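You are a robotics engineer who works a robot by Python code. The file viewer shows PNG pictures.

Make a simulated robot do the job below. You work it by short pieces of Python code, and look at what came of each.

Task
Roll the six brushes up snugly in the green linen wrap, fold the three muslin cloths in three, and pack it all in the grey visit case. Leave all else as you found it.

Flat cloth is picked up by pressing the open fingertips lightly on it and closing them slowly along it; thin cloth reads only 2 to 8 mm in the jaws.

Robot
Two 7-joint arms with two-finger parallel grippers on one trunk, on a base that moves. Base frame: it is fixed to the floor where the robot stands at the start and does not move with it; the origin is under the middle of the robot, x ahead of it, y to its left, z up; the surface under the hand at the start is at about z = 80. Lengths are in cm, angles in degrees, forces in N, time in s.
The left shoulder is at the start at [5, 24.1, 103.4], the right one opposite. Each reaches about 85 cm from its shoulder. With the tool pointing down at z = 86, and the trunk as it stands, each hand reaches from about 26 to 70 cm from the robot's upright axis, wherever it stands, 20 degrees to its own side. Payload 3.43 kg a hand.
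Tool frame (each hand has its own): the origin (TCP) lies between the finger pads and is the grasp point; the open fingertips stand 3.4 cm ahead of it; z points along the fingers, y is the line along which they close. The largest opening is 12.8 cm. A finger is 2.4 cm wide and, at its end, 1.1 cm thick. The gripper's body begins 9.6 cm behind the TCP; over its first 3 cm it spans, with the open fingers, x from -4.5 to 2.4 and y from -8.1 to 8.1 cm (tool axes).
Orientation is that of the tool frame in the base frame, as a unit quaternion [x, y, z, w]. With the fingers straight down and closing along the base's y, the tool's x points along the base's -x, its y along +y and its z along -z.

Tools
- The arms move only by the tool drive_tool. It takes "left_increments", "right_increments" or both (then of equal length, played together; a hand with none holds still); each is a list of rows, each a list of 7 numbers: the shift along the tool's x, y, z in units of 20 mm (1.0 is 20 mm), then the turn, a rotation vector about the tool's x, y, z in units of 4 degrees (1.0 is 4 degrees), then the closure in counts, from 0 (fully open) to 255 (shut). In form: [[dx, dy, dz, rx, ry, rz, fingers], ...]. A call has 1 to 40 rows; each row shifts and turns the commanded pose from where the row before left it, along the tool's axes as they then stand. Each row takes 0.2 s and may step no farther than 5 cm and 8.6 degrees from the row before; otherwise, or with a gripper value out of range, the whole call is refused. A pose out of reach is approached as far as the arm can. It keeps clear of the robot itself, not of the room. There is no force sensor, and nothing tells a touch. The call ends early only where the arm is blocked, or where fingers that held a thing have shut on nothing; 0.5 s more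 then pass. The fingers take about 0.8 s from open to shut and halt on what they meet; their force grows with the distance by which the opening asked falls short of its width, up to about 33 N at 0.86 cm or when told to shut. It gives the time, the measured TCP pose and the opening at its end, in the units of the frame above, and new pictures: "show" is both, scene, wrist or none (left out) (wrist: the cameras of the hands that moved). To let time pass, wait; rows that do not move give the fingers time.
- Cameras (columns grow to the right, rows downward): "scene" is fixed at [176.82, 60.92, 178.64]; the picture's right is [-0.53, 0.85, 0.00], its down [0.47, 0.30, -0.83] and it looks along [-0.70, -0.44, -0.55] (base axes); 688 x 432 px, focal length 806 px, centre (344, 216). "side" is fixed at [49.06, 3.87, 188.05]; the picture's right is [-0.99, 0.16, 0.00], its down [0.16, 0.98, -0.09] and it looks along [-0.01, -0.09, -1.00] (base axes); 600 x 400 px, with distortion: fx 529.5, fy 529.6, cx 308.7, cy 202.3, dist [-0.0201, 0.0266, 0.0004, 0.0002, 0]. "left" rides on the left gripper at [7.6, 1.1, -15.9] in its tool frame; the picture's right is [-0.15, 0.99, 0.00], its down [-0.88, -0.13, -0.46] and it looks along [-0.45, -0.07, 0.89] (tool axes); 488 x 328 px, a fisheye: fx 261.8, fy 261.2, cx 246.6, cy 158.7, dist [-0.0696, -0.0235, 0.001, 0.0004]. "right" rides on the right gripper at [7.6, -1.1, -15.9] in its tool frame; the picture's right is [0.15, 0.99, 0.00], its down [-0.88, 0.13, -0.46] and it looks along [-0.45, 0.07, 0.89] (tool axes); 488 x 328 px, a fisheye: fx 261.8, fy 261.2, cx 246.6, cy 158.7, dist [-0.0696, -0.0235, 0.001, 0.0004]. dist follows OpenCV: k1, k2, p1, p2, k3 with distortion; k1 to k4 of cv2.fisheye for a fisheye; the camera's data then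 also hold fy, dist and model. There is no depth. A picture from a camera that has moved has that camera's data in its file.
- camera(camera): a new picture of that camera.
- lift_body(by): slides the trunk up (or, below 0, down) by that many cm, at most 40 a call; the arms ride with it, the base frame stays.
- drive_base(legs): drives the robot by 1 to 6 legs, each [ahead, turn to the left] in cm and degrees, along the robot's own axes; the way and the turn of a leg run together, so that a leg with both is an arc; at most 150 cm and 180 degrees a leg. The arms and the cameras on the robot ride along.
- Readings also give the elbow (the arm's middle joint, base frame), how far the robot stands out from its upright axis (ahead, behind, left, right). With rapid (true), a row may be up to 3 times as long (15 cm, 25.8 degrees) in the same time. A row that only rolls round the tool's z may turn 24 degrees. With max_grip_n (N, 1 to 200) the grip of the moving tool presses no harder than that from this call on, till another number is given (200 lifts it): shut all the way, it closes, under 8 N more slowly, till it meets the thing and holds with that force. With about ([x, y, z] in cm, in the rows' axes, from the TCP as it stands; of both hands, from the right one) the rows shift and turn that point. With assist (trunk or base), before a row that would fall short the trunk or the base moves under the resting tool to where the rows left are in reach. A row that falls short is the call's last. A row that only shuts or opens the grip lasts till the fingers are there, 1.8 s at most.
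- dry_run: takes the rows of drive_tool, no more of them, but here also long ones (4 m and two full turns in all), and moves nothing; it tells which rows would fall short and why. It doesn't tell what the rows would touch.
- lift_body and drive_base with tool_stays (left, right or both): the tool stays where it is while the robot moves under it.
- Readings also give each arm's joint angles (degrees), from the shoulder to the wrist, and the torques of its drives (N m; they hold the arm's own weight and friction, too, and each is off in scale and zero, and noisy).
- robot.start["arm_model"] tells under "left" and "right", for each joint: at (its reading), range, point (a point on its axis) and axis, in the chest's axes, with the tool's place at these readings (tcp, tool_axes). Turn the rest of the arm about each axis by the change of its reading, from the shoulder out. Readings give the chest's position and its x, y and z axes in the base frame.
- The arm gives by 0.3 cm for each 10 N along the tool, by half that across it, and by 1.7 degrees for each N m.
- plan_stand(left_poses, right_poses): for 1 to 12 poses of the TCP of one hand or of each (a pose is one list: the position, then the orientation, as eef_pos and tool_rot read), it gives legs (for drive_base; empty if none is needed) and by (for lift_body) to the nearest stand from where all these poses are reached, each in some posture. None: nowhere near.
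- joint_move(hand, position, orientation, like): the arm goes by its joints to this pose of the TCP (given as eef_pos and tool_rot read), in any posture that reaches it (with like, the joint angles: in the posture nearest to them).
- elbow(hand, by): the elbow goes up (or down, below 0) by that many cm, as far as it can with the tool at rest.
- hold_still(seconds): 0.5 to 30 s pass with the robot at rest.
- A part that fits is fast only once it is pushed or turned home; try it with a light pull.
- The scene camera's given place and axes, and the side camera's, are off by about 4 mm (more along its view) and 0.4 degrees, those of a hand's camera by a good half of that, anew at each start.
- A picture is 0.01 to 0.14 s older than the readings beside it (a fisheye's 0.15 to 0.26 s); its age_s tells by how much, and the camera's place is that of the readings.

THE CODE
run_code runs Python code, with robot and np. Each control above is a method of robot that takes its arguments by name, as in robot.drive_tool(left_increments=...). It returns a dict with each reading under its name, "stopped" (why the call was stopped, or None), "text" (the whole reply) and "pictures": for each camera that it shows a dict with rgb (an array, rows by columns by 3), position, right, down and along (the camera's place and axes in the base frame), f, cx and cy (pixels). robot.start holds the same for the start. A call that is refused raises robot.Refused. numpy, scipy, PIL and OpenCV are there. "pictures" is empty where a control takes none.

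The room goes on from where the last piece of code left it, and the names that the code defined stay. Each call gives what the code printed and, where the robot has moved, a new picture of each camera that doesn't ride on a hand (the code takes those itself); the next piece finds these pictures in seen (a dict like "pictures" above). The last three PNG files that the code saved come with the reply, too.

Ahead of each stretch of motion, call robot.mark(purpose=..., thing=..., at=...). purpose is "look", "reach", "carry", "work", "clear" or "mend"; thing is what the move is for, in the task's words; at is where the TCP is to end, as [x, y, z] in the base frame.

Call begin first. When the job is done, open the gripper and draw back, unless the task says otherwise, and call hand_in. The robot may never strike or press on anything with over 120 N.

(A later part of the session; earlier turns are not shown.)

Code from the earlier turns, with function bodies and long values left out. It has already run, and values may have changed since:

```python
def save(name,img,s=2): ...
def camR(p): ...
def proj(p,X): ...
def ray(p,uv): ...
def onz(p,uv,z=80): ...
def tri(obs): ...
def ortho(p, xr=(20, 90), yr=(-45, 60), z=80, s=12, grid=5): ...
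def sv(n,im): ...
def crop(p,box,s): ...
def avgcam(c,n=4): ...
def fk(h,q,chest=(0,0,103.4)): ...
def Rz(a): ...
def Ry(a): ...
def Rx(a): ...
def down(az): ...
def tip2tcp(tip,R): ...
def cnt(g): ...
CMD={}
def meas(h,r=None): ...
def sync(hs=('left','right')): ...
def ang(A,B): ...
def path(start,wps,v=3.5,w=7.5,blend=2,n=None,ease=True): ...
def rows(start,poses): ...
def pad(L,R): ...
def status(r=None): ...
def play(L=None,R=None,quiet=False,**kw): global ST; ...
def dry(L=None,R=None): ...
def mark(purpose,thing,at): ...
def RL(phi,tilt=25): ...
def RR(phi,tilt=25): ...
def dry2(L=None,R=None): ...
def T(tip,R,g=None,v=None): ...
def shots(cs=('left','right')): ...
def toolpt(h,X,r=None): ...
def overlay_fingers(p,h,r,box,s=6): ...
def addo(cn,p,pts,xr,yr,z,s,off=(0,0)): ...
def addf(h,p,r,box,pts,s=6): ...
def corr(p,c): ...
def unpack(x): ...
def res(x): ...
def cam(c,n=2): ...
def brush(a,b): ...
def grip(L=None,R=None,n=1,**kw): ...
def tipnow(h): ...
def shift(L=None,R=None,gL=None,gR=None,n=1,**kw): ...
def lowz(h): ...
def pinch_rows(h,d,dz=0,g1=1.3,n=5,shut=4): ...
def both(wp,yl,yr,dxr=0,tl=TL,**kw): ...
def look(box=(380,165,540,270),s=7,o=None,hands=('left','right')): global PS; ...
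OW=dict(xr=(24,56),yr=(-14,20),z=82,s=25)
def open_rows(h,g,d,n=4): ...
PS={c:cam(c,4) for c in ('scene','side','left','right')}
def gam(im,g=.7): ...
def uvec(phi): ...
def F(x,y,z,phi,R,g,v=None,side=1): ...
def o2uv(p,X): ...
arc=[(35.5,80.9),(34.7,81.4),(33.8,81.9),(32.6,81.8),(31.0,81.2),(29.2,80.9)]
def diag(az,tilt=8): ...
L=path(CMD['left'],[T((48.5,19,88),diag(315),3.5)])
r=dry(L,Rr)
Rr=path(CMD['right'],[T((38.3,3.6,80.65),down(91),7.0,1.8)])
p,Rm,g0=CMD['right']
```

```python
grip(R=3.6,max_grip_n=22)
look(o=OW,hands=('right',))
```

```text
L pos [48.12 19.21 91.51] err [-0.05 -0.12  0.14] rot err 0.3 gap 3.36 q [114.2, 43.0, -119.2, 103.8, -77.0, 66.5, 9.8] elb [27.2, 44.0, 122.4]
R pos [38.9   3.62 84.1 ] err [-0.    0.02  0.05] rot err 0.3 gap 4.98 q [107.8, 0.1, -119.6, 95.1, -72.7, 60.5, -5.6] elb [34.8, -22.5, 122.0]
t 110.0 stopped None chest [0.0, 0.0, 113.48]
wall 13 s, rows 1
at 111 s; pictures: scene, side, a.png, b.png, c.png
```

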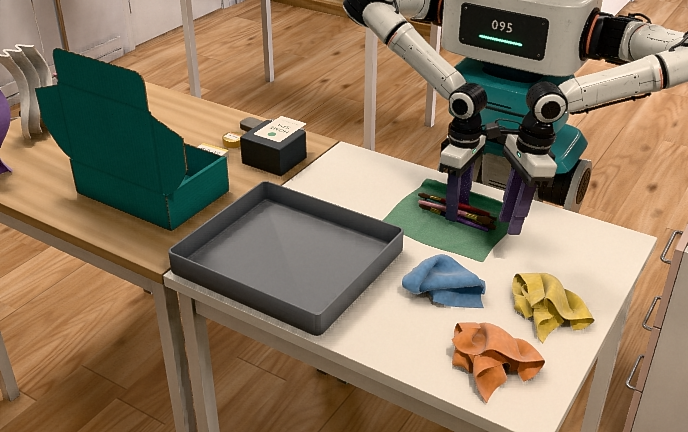

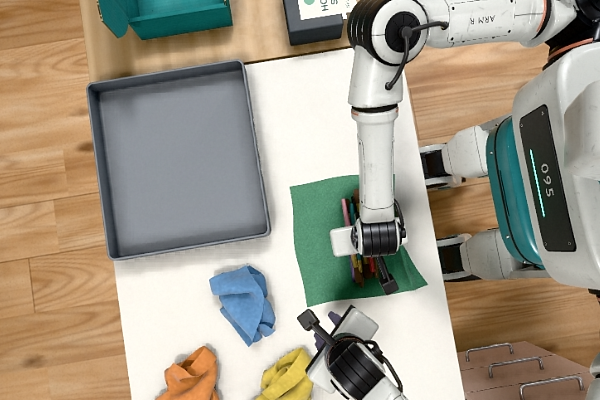

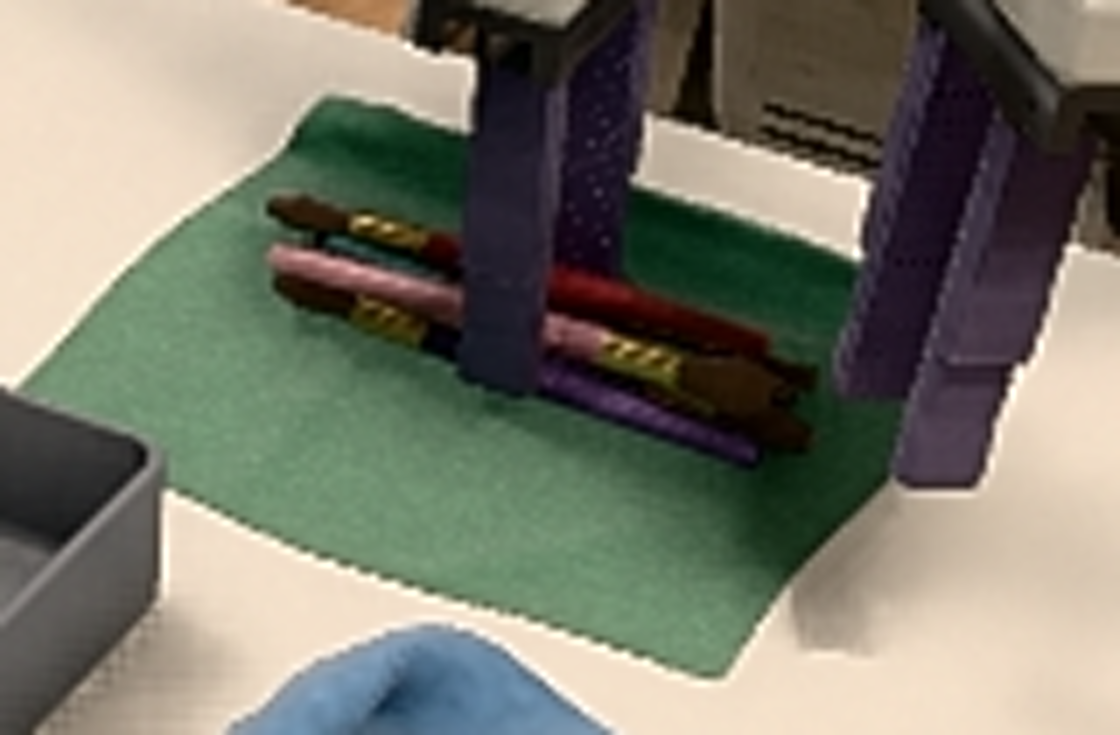

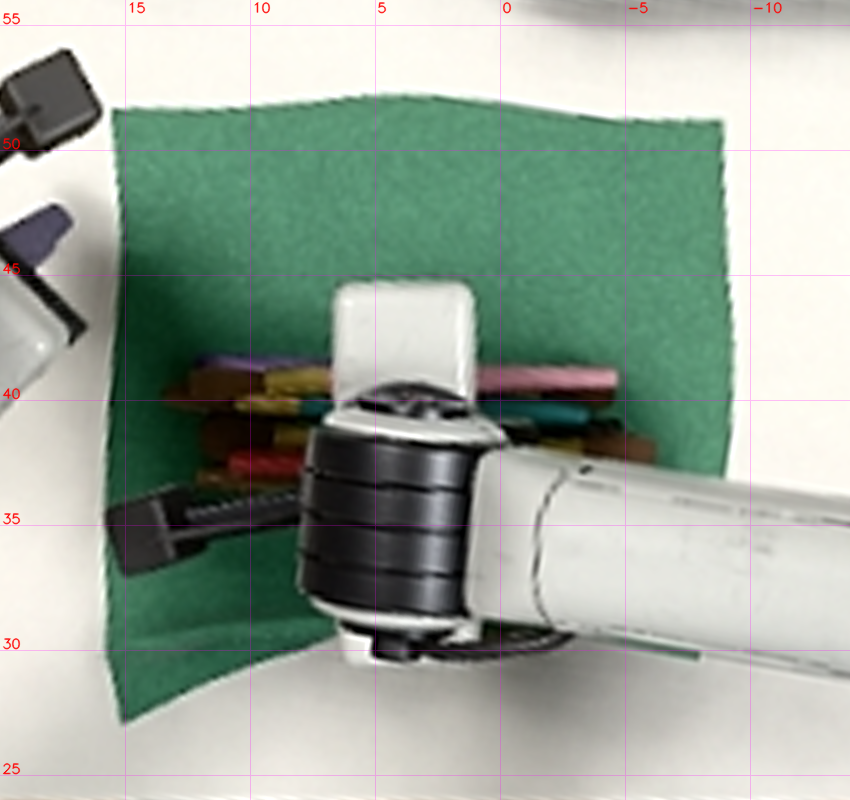

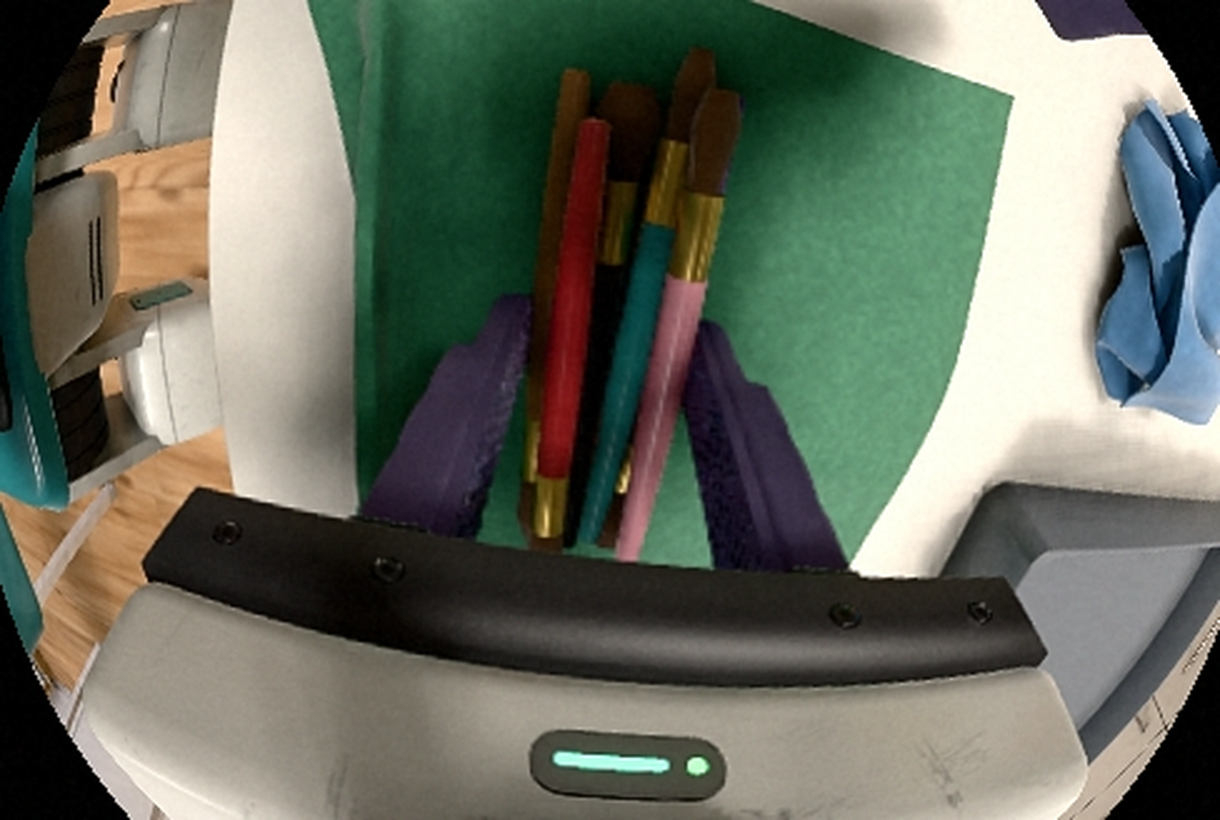

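```python
mark('carry','six brushes',CMD['right'][0]+[2,0,0])
t=tipnow('right')
play(None,path(CMD['right'],[T(t+[.5,0,.15],down(90.5),3.6,.6),T(t+[1.6,0,.15],down(90),3.6,.6),T(t+[2,0,0],down(89.5),3.6,.6)],blend=1),quiet=True)
mark('clear','six brushes',CMD['right'][0]+[0,0,6])
grip(R=5.8,quiet=True)
t=tipnow('right')
Rr=path(CMD['right'],[T(t+[0,0,5.5],down(89.5),5.8,2),T((48.5,-7,86),diag(45),3.5)])
dry(None,Rr)
play(None,Rr)
look(o=OW)
```

```text
11 rows; every row is in reach
L pos [48.17 19.27 91.49] err [ 0.   -0.06  0.12] rot err 0.3 gap 3.36 q [114.2, 43.1, -119.1, 103.7, -76.9, 66.7, 9.6] elb [27.1, 44.0, 122.3]
R pos [48.24 -7.26 89.46] err [0.07 0.07 0.09] rot err 0.5 gap 3.57 q [115.8, 20.1, -124.9, 97.0, -69.7, 56.5, 20.1] elb [32.2, -33.3, 125.3]
t 115.8 stopped None chest [0.0, -0.0, 113.37]
wall 1 s, rows 11
at 116 s; pictures: scene, side, a.png, b.png, c.png
```

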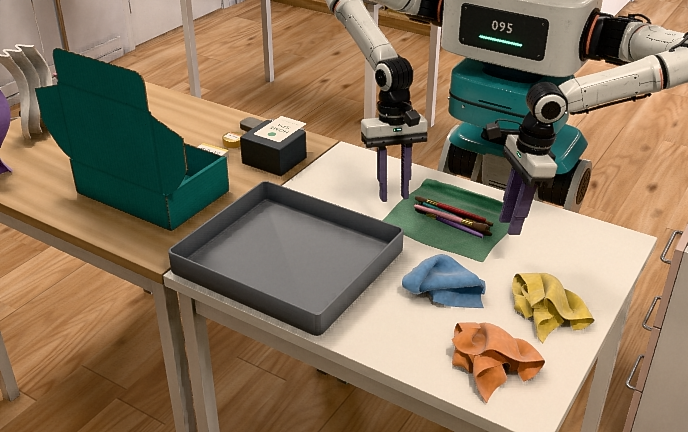

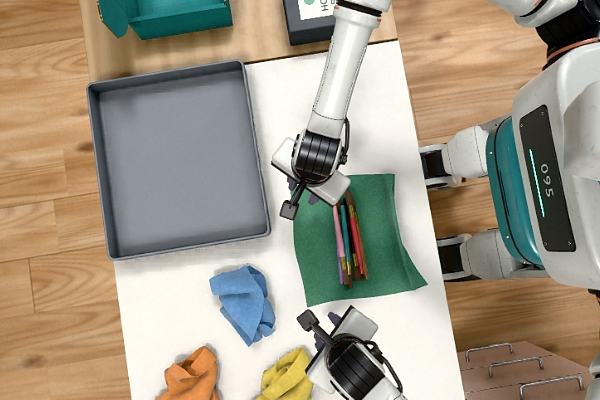

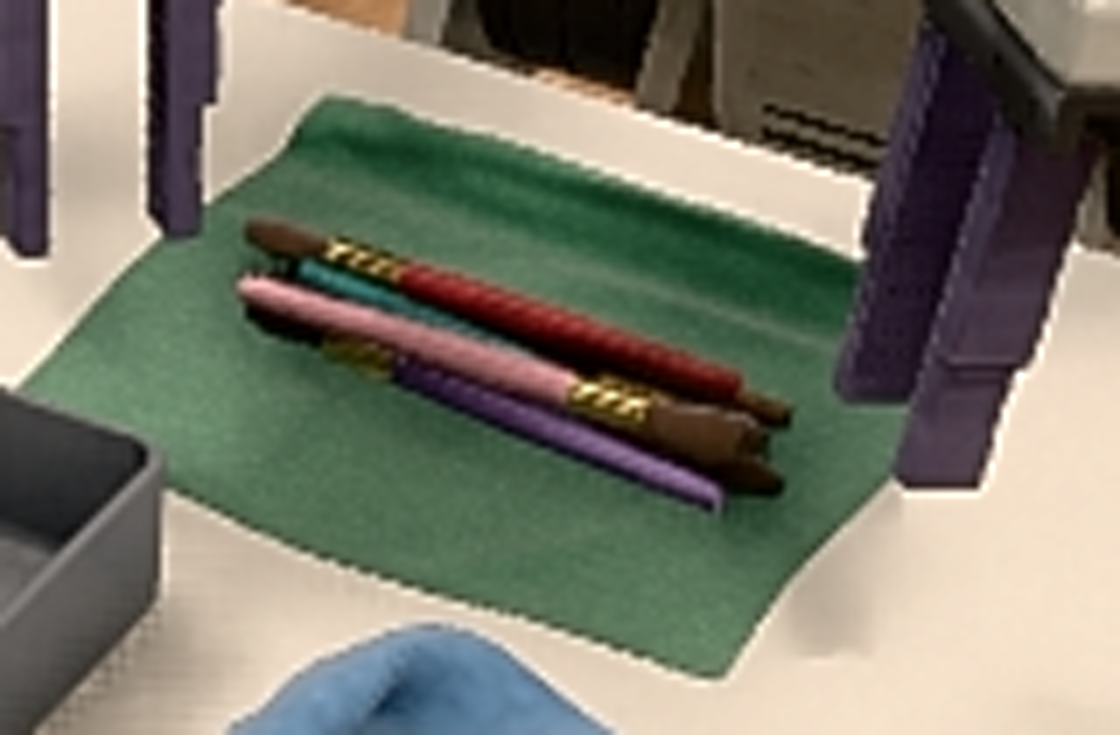

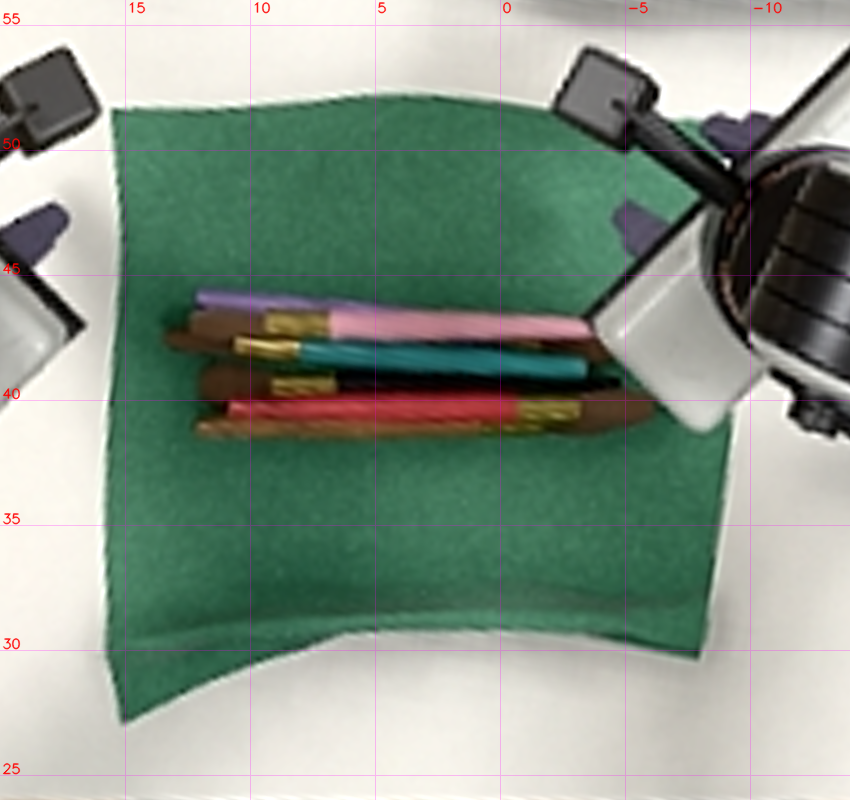

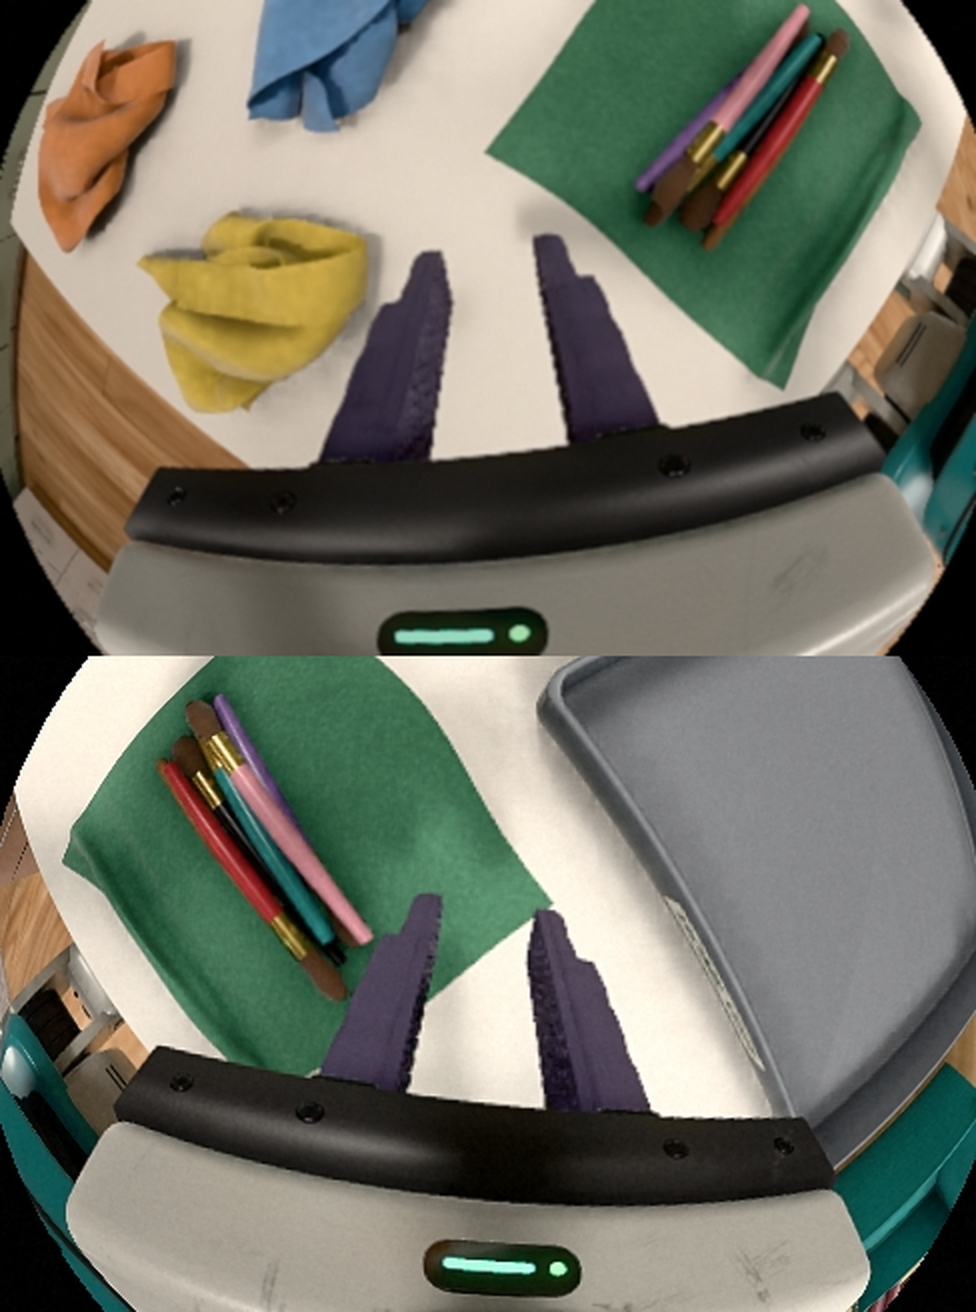

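```python
CL=onz(PS['left'],(485/2-.25,152/2-.25),80.3); CR=onz(PS['right'],(552/2-.25,249/2-.25),80.3); print(CL,CR)
def e(az): return np.array([np.cos(np.radians(az)),np.sin(np.radians(az)),0])
gp=2.8; ZP=79.92
pl=CL+e(225)*(1.2+gp/2); pr=CR+e(135)*(1.2+gp/2)
L=path(CMD['left'],[T((pl[0],pl[1],83),down(315),gp),T((pl[0],pl[1],ZP+.02),down(315),gp,.9)],v=2.5)
Rr=path(CMD['right'],[T((pr[0],pr[1],83),down(45),gp),T((pr[0],pr[1],ZP-.04),down(45),gp,.9)],n=len(L))
r=dry(L,Rr)
if 'every row' in r['text']:
    mark('reach','green linen wrap',L[-1][0])
    play(L,Rr); print(lowz('left'),lowz('right'))
    save('b.png',np.vstack([cam('left')['rgb'],cam('right')['rgb']]),2)
    mark('work','green linen wrap',L[-1][0])
    play(pinch_rows('left',e(225)*1.2,n=4,shut=1),pinch_rows('right',e(135)*1.2,n=4,shut=1),max_grip_n=15)
    print(lowz('left'),lowz('right'))
    look()
```

```text
[51.65794756 15.7155675  80.3       ] [51.2399554  -9.31447498 80.3       ]
9 rows; every row is in reach
L pos [49.85 13.79 83.53] err [ 0.03 -0.09  0.19] rot err 0.4 gap 2.79 q [103.2, 25.6, -120.7, 88.9, -76.7, 65.6, 12.1] elb [33.2, 36.0, 119.0]
R pos [49.4  -7.33 83.48] err [-0.    0.15  0.2 ] rot err 0.4 gap 2.75 q [106.6, 12.8, -126.4, 84.3, -68.0, 61.0, 15.1] elb [34.6, -29.4, 121.0]
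t 118.9 stopped None chest [-0.03, -0.0, 113.4]
wall 10 s, rows 9
[np.float64(80.11), np.float64(80.13)] [np.float64(80.08), np.float64(80.07)]
L pos [48.99 13.02 83.53] err [ 0.02 -0.01  0.19] rot err 0.4 gap 0.21 q [103.5, 25.2, -120.7, 90.7, -77.1, 65.3, 14.5] elb [33.2, 35.8, 119.1]
R pos [48.56 -6.6  83.49] err [0.01 0.03 0.21] rot err 0.5 gap 0.0 q [107.2, 12.1, -126.4, 86.1, -68.7, 60.4, 17.6] elb [34.6, -29.0, 121.3]
t 121.5 stopped None chest [-0.03, -0.01, 113.4]
wall 19 s, rows 7
[np.float64(80.12), np.float64(80.12)] [np.float64(80.09), np.float64(80.08)]
at 122 s; pictures: scene, side, b.png, a.png, c.png
```

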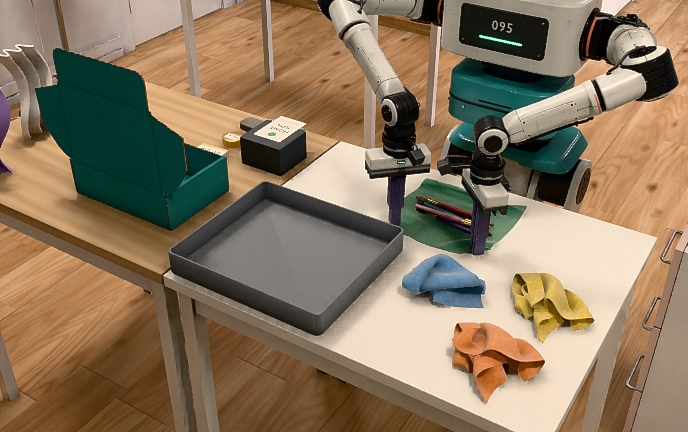

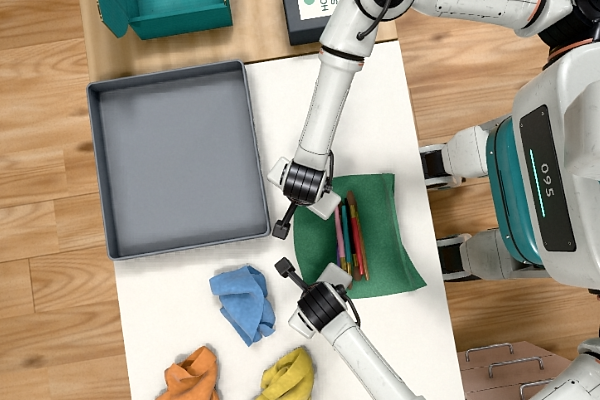

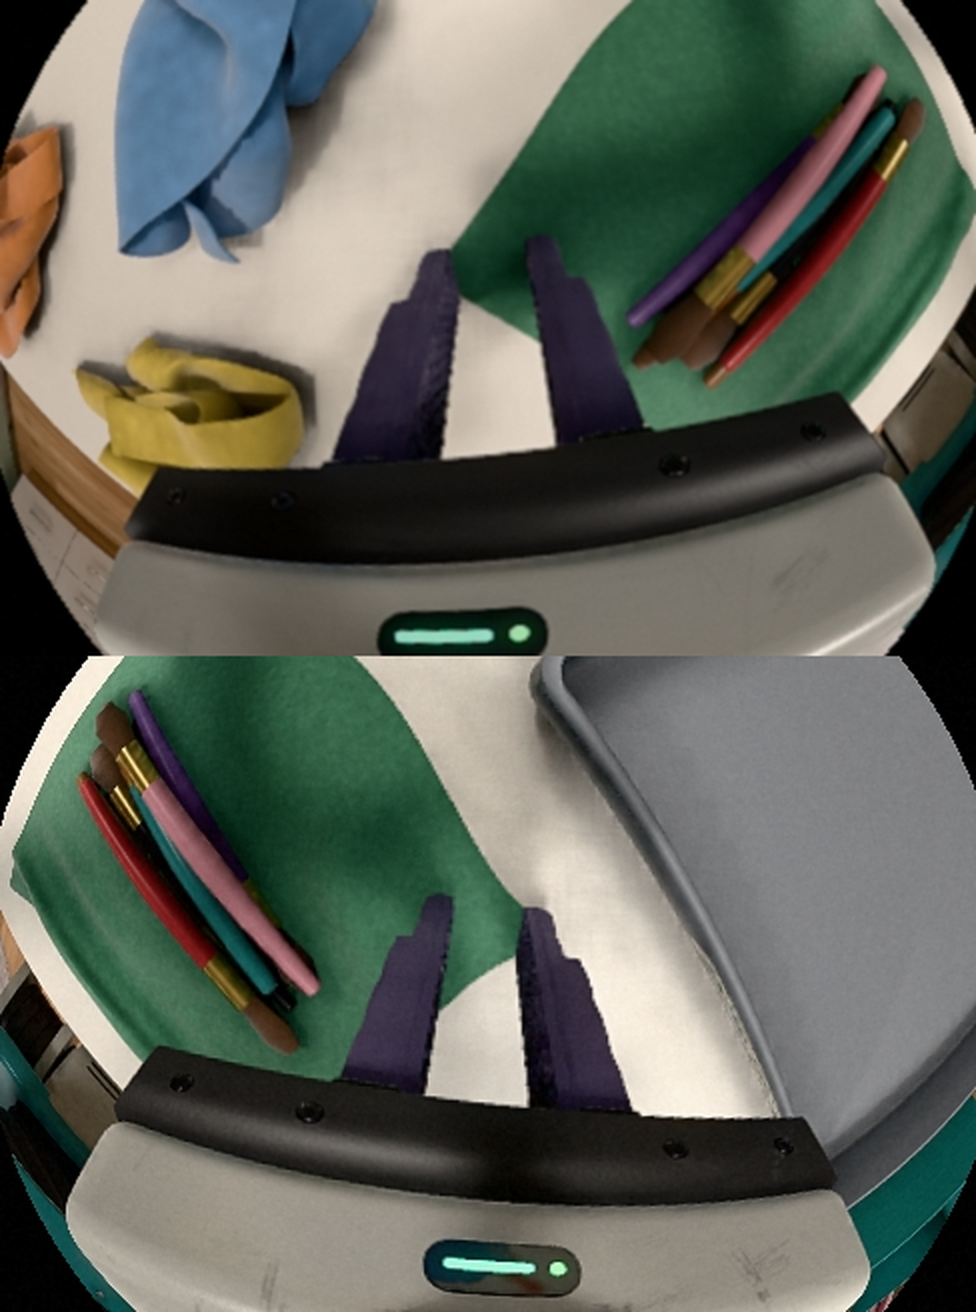

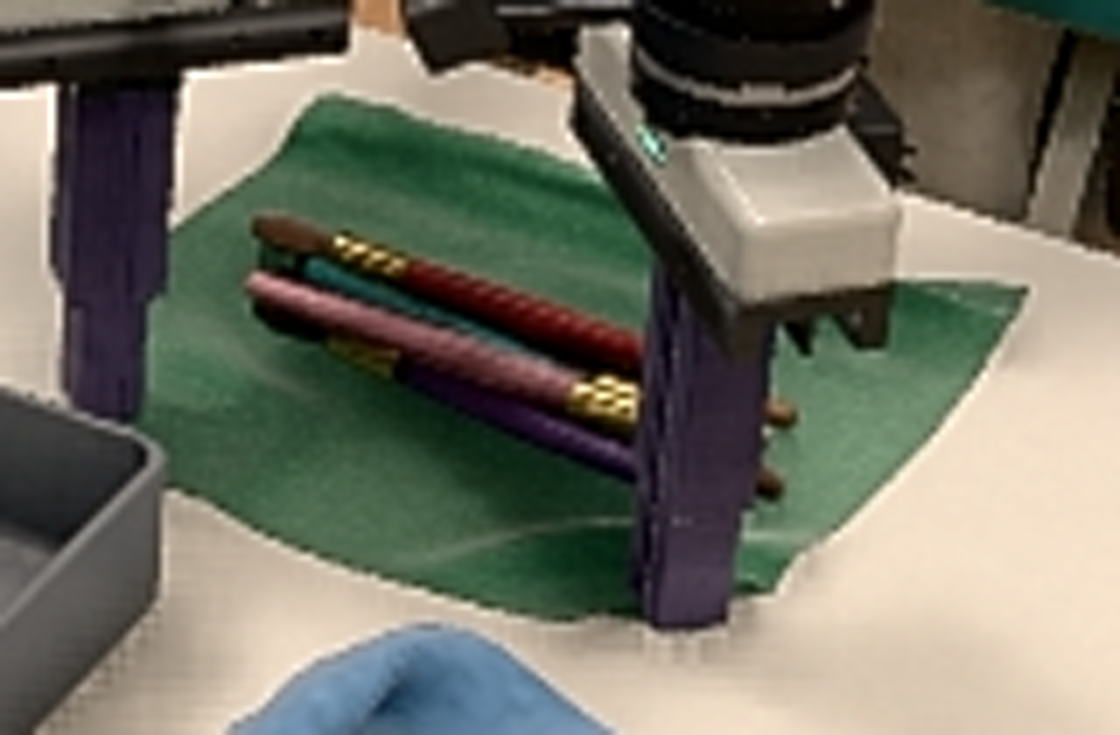

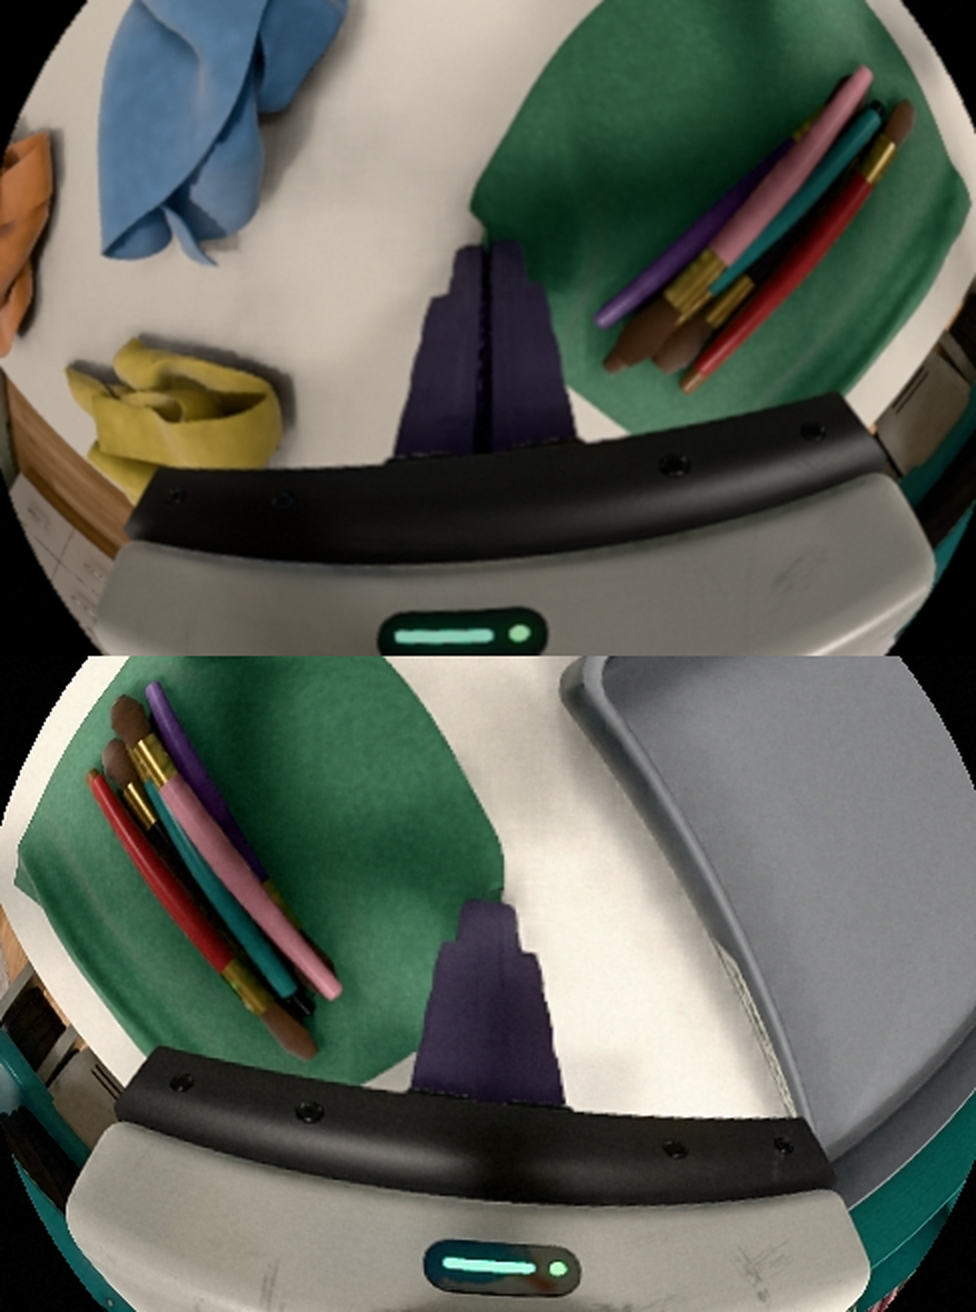

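```python
def FL(phi,tilt,yaw): return Ry(phi)@Rx(-tilt)@down(270+yaw)
def FR(phi,tilt,yaw): return Ry(phi)@Rx(tilt)@down(90-yaw)
def flip(wp,yl,yr,dxr=0,**kw):
    "wp: (x,z,phi,tilt,yaw,gap)"
    L=path(CMD['left'],[T((w[0],yl,w[1]),FL(*w[2:5]),w[5]) for w in wp],**kw)
    R=path(CMD['right'],[T((w[0]+dxr,yr,w[1]),FR(*w[2:5]),w[5]) for w in wp],n=len(L),**kw)
    return L,R
L,Rr=flip([(48.5,82.6,0,6,36,0),(47.0,84.7,0,14,24,0)],13.0,-6.6,dxr=-.35,v=1.0,w=6,blend=1)
mark('work','green linen wrap',L[-1][0])
play(L,Rr)
look(o=OW)
```

```text
L pos [47.01 13.74 88.12] err [ 0.01 -0.08  0.12] rot err 0.1 gap 0.21 q [104.2, 39.8, -113.4, 99.8, -72.7, 62.9, -12.7] elb [29.4, 42.5, 118.8]
R pos [46.7  -7.31 88.07] err [0.05 0.11 0.07] rot err 0.3 gap 0.0 q [109.1, 27.5, -120.0, 97.6, -67.3, 55.8, -7.1] elb [32.1, -36.9, 121.8]
t 123.4 stopped None chest [0.0, 0.01, 113.48]
wall 14 s, rows 7
at 123 s; pictures: scene, side, a.png, b.png, c.png
```

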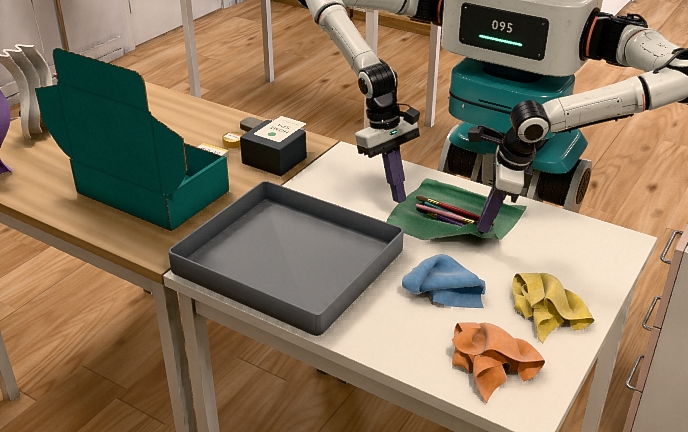

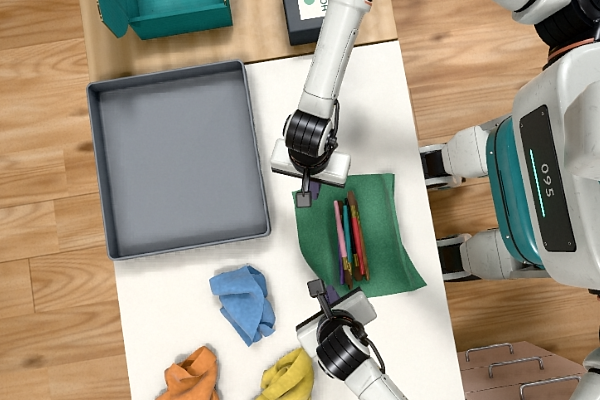

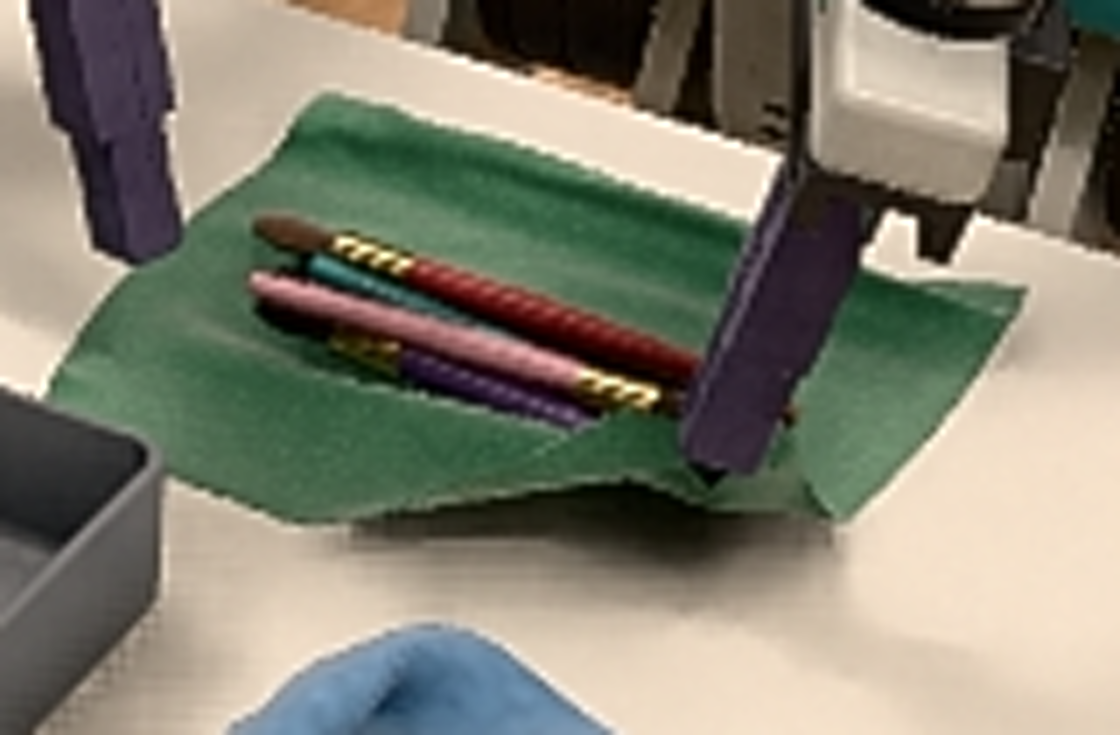

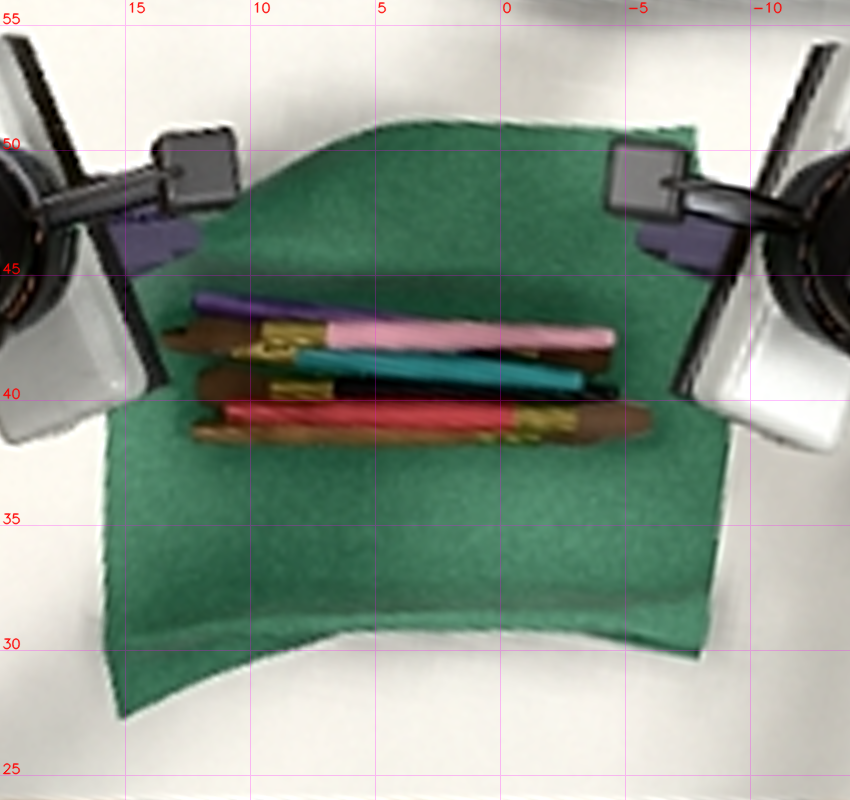

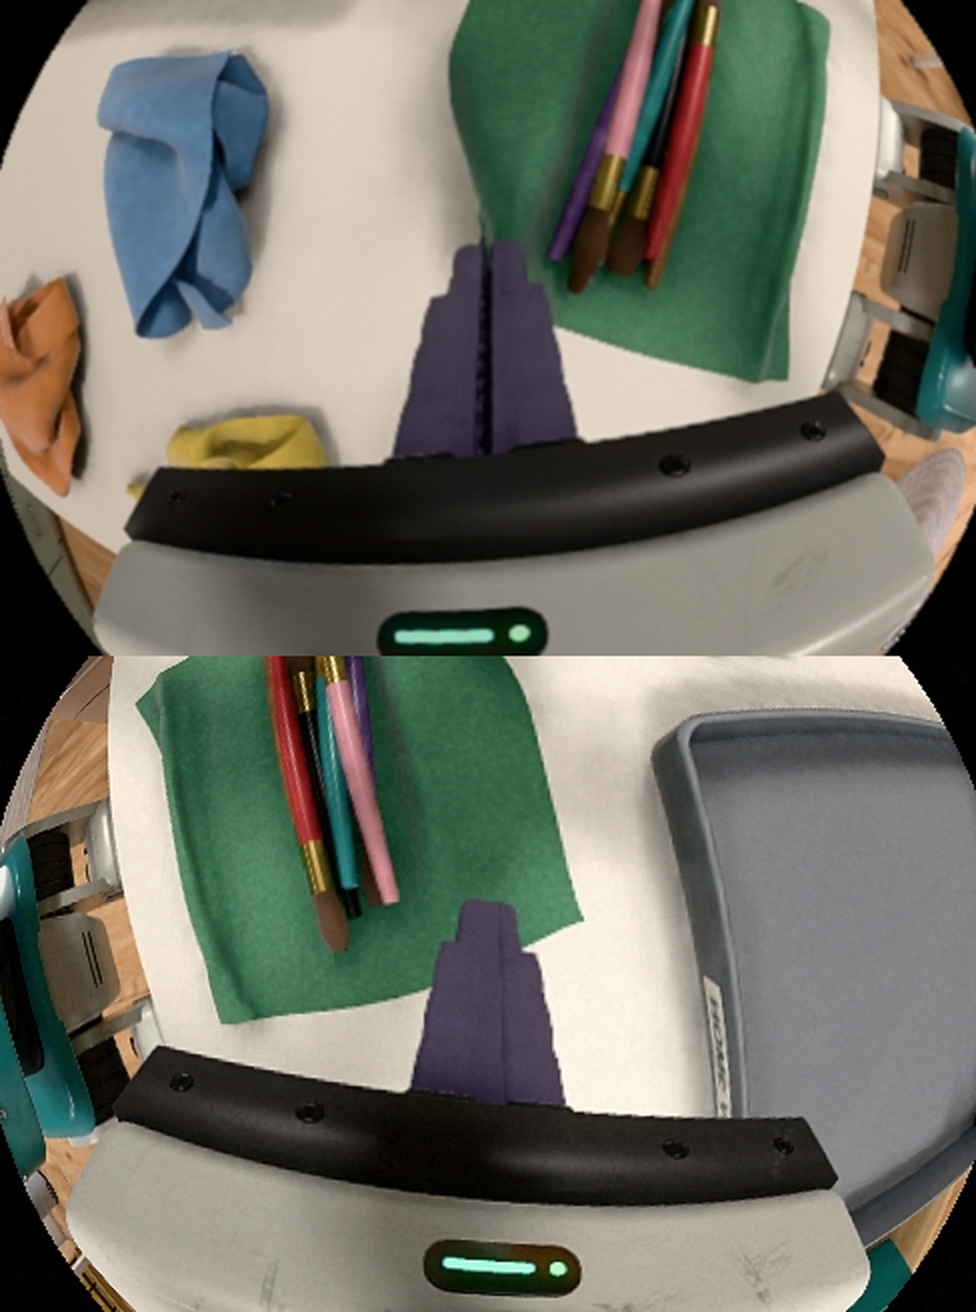

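```python
CR=onz(PS['right'],(583/2-.25,264/2-.25),80.3); print(CR)
gp=4.0
pr=CR+e(135)*(1.2+gp/2)
Rr=path(CMD['right'],[T((pr[0],pr[1],83),down(45),gp),T((pr[0],pr[1],ZP-.04),down(45),gp,.9)])
Rr=[(a,b,gp) for a,b,c in Rr]
r=dry(None,Rr)
if 'every row' in r['text']:
    mark('mend','green linen wrap',Rr[-1][0])
    play(None,Rr); print(lowz('right'))
    a=cam('right')['rgb']
    play(None,pinch_rows('right',e(135)*.9,n=6,shut=1),max_grip_n=15)
    save('b.png',np.vstack([a,cam('right')['rgb']]),2)
    look(hands=())
```

```text
[50.94593435 -7.97323118 80.3       ]
9 rows; every row is in reach
L pos [47.   13.73 88.1 ] err [-0.   -0.09  0.1 ] rot err 0.1 gap 0.21 q [104.3, 39.7, -113.4, 99.8, -72.6, 63.0, -12.6] elb [29.4, 42.5, 118.8]
R pos [48.67 -5.63 83.48] err [-0.01  0.08  0.2 ] rot err 0.4 gap 3.99 q [107.6, 10.0, -127.3, 84.4, -66.3, 59.9, 16.6] elb [34.7, -27.9, 121.5]
t 125.6 stopped None chest [-0.01, 0.0, 113.37]
wall 16 s, rows 9
[np.float64(80.08), np.float64(80.07)]
L pos [47.01 13.72 88.1 ] err [ 0.01 -0.1   0.1 ] rot err 0.1 gap 0.21 q [104.3, 39.8, -113.4, 99.8, -72.6, 63.0, -12.6] elb [29.4, 42.5, 118.8]
R pos [48.08 -5.   83.49] err [0.03 0.07 0.21] rot err 0.5 gap 0.21 q [107.8, 9.2, -127.2, 85.2, -66.5, 59.8, 18.2] elb [34.7, -27.5, 121.6]
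t 127.9 stopped None chest [-0.01, 0.01, 113.37]
wall 19 s, rows 9
at 128 s; pictures: scene, side, b.png, a.png
```

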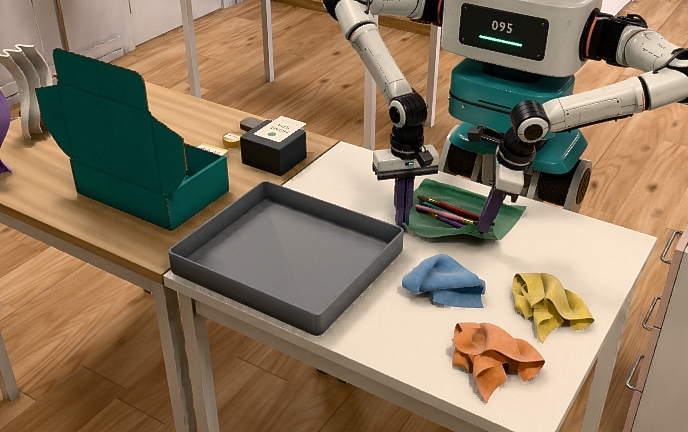

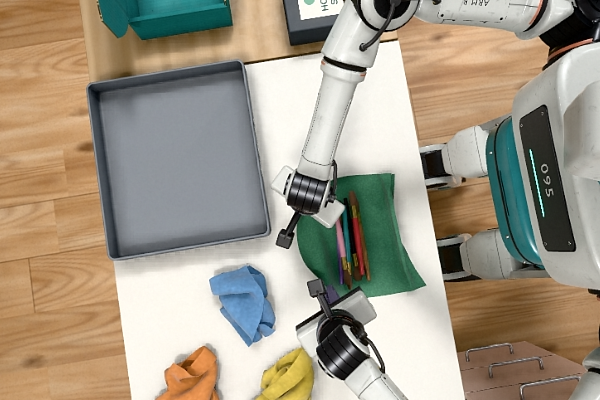

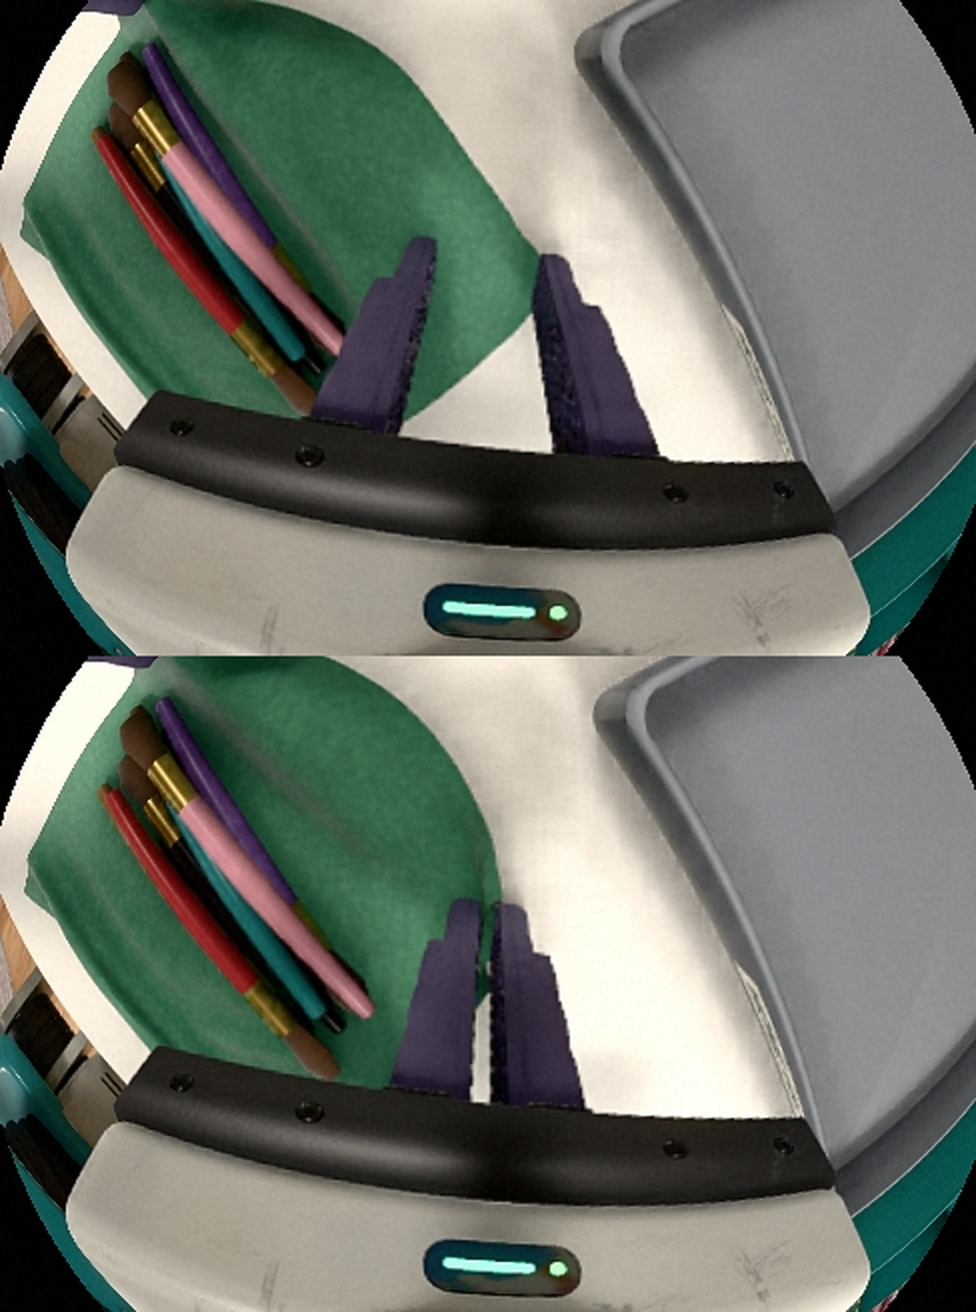

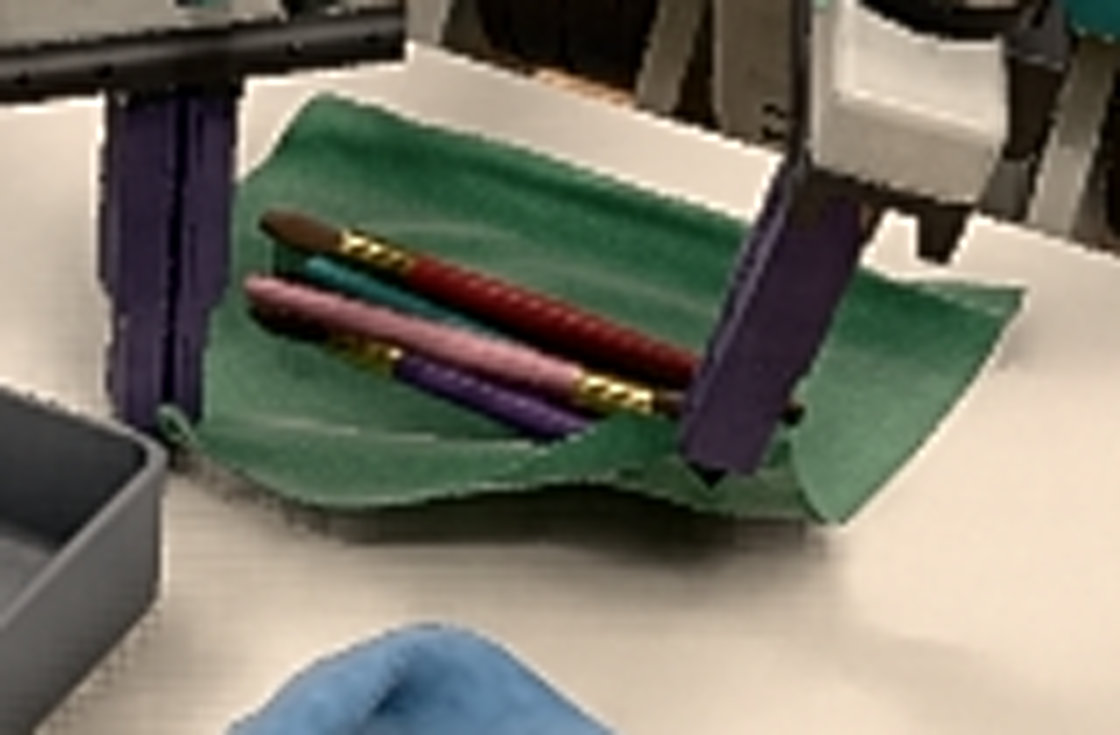

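```python
Rr=path(CMD['right'],[T((47.7,-5.8,82.5),FR(0,6,36),0),T((46.3,-6.4,84.5),FR(0,14,24),0),T((43.8,-6.7,85.6),FR(-15,28,8),0)],v=1.0,w=6,blend=1)
L=path(CMD['left'],[T((44.0,13.3,86.2),FL(-15,28,8),0)],v=1.0,w=6,blend=1)
L=[CMD['left']]*(len(Rr)-len(L))+L
r=dry(L,Rr)
if 'every row' in r['text']:
    mark('work','green linen wrap',L[-1][0])
    play(L,Rr)
    look(o=OW)
```

```text
12 rows; every row is in reach
L pos [43.16 14.64 89.22] err [-0.06 -0.26  0.12] rot err 0.3 gap 0.21 q [103.2, 60.2, -114.1, 121.9, -88.1, 44.3, -27.0] elb [21.7, 50.1, 116.6]
R pos [43.05 -7.96 88.65] err [0.03 0.34 0.15] rot err 0.5 gap 0.21 q [111.4, 44.0, -124.9, 121.1, -93.0, 34.4, -10.2] elb [27.2, -44.5, 121.0]
t 130.7 stopped None chest [-0.01, 0.01, 113.55]
wall 26 s, rows 12
at 131 s; pictures: scene, side, a.png, b.png, c.png
```

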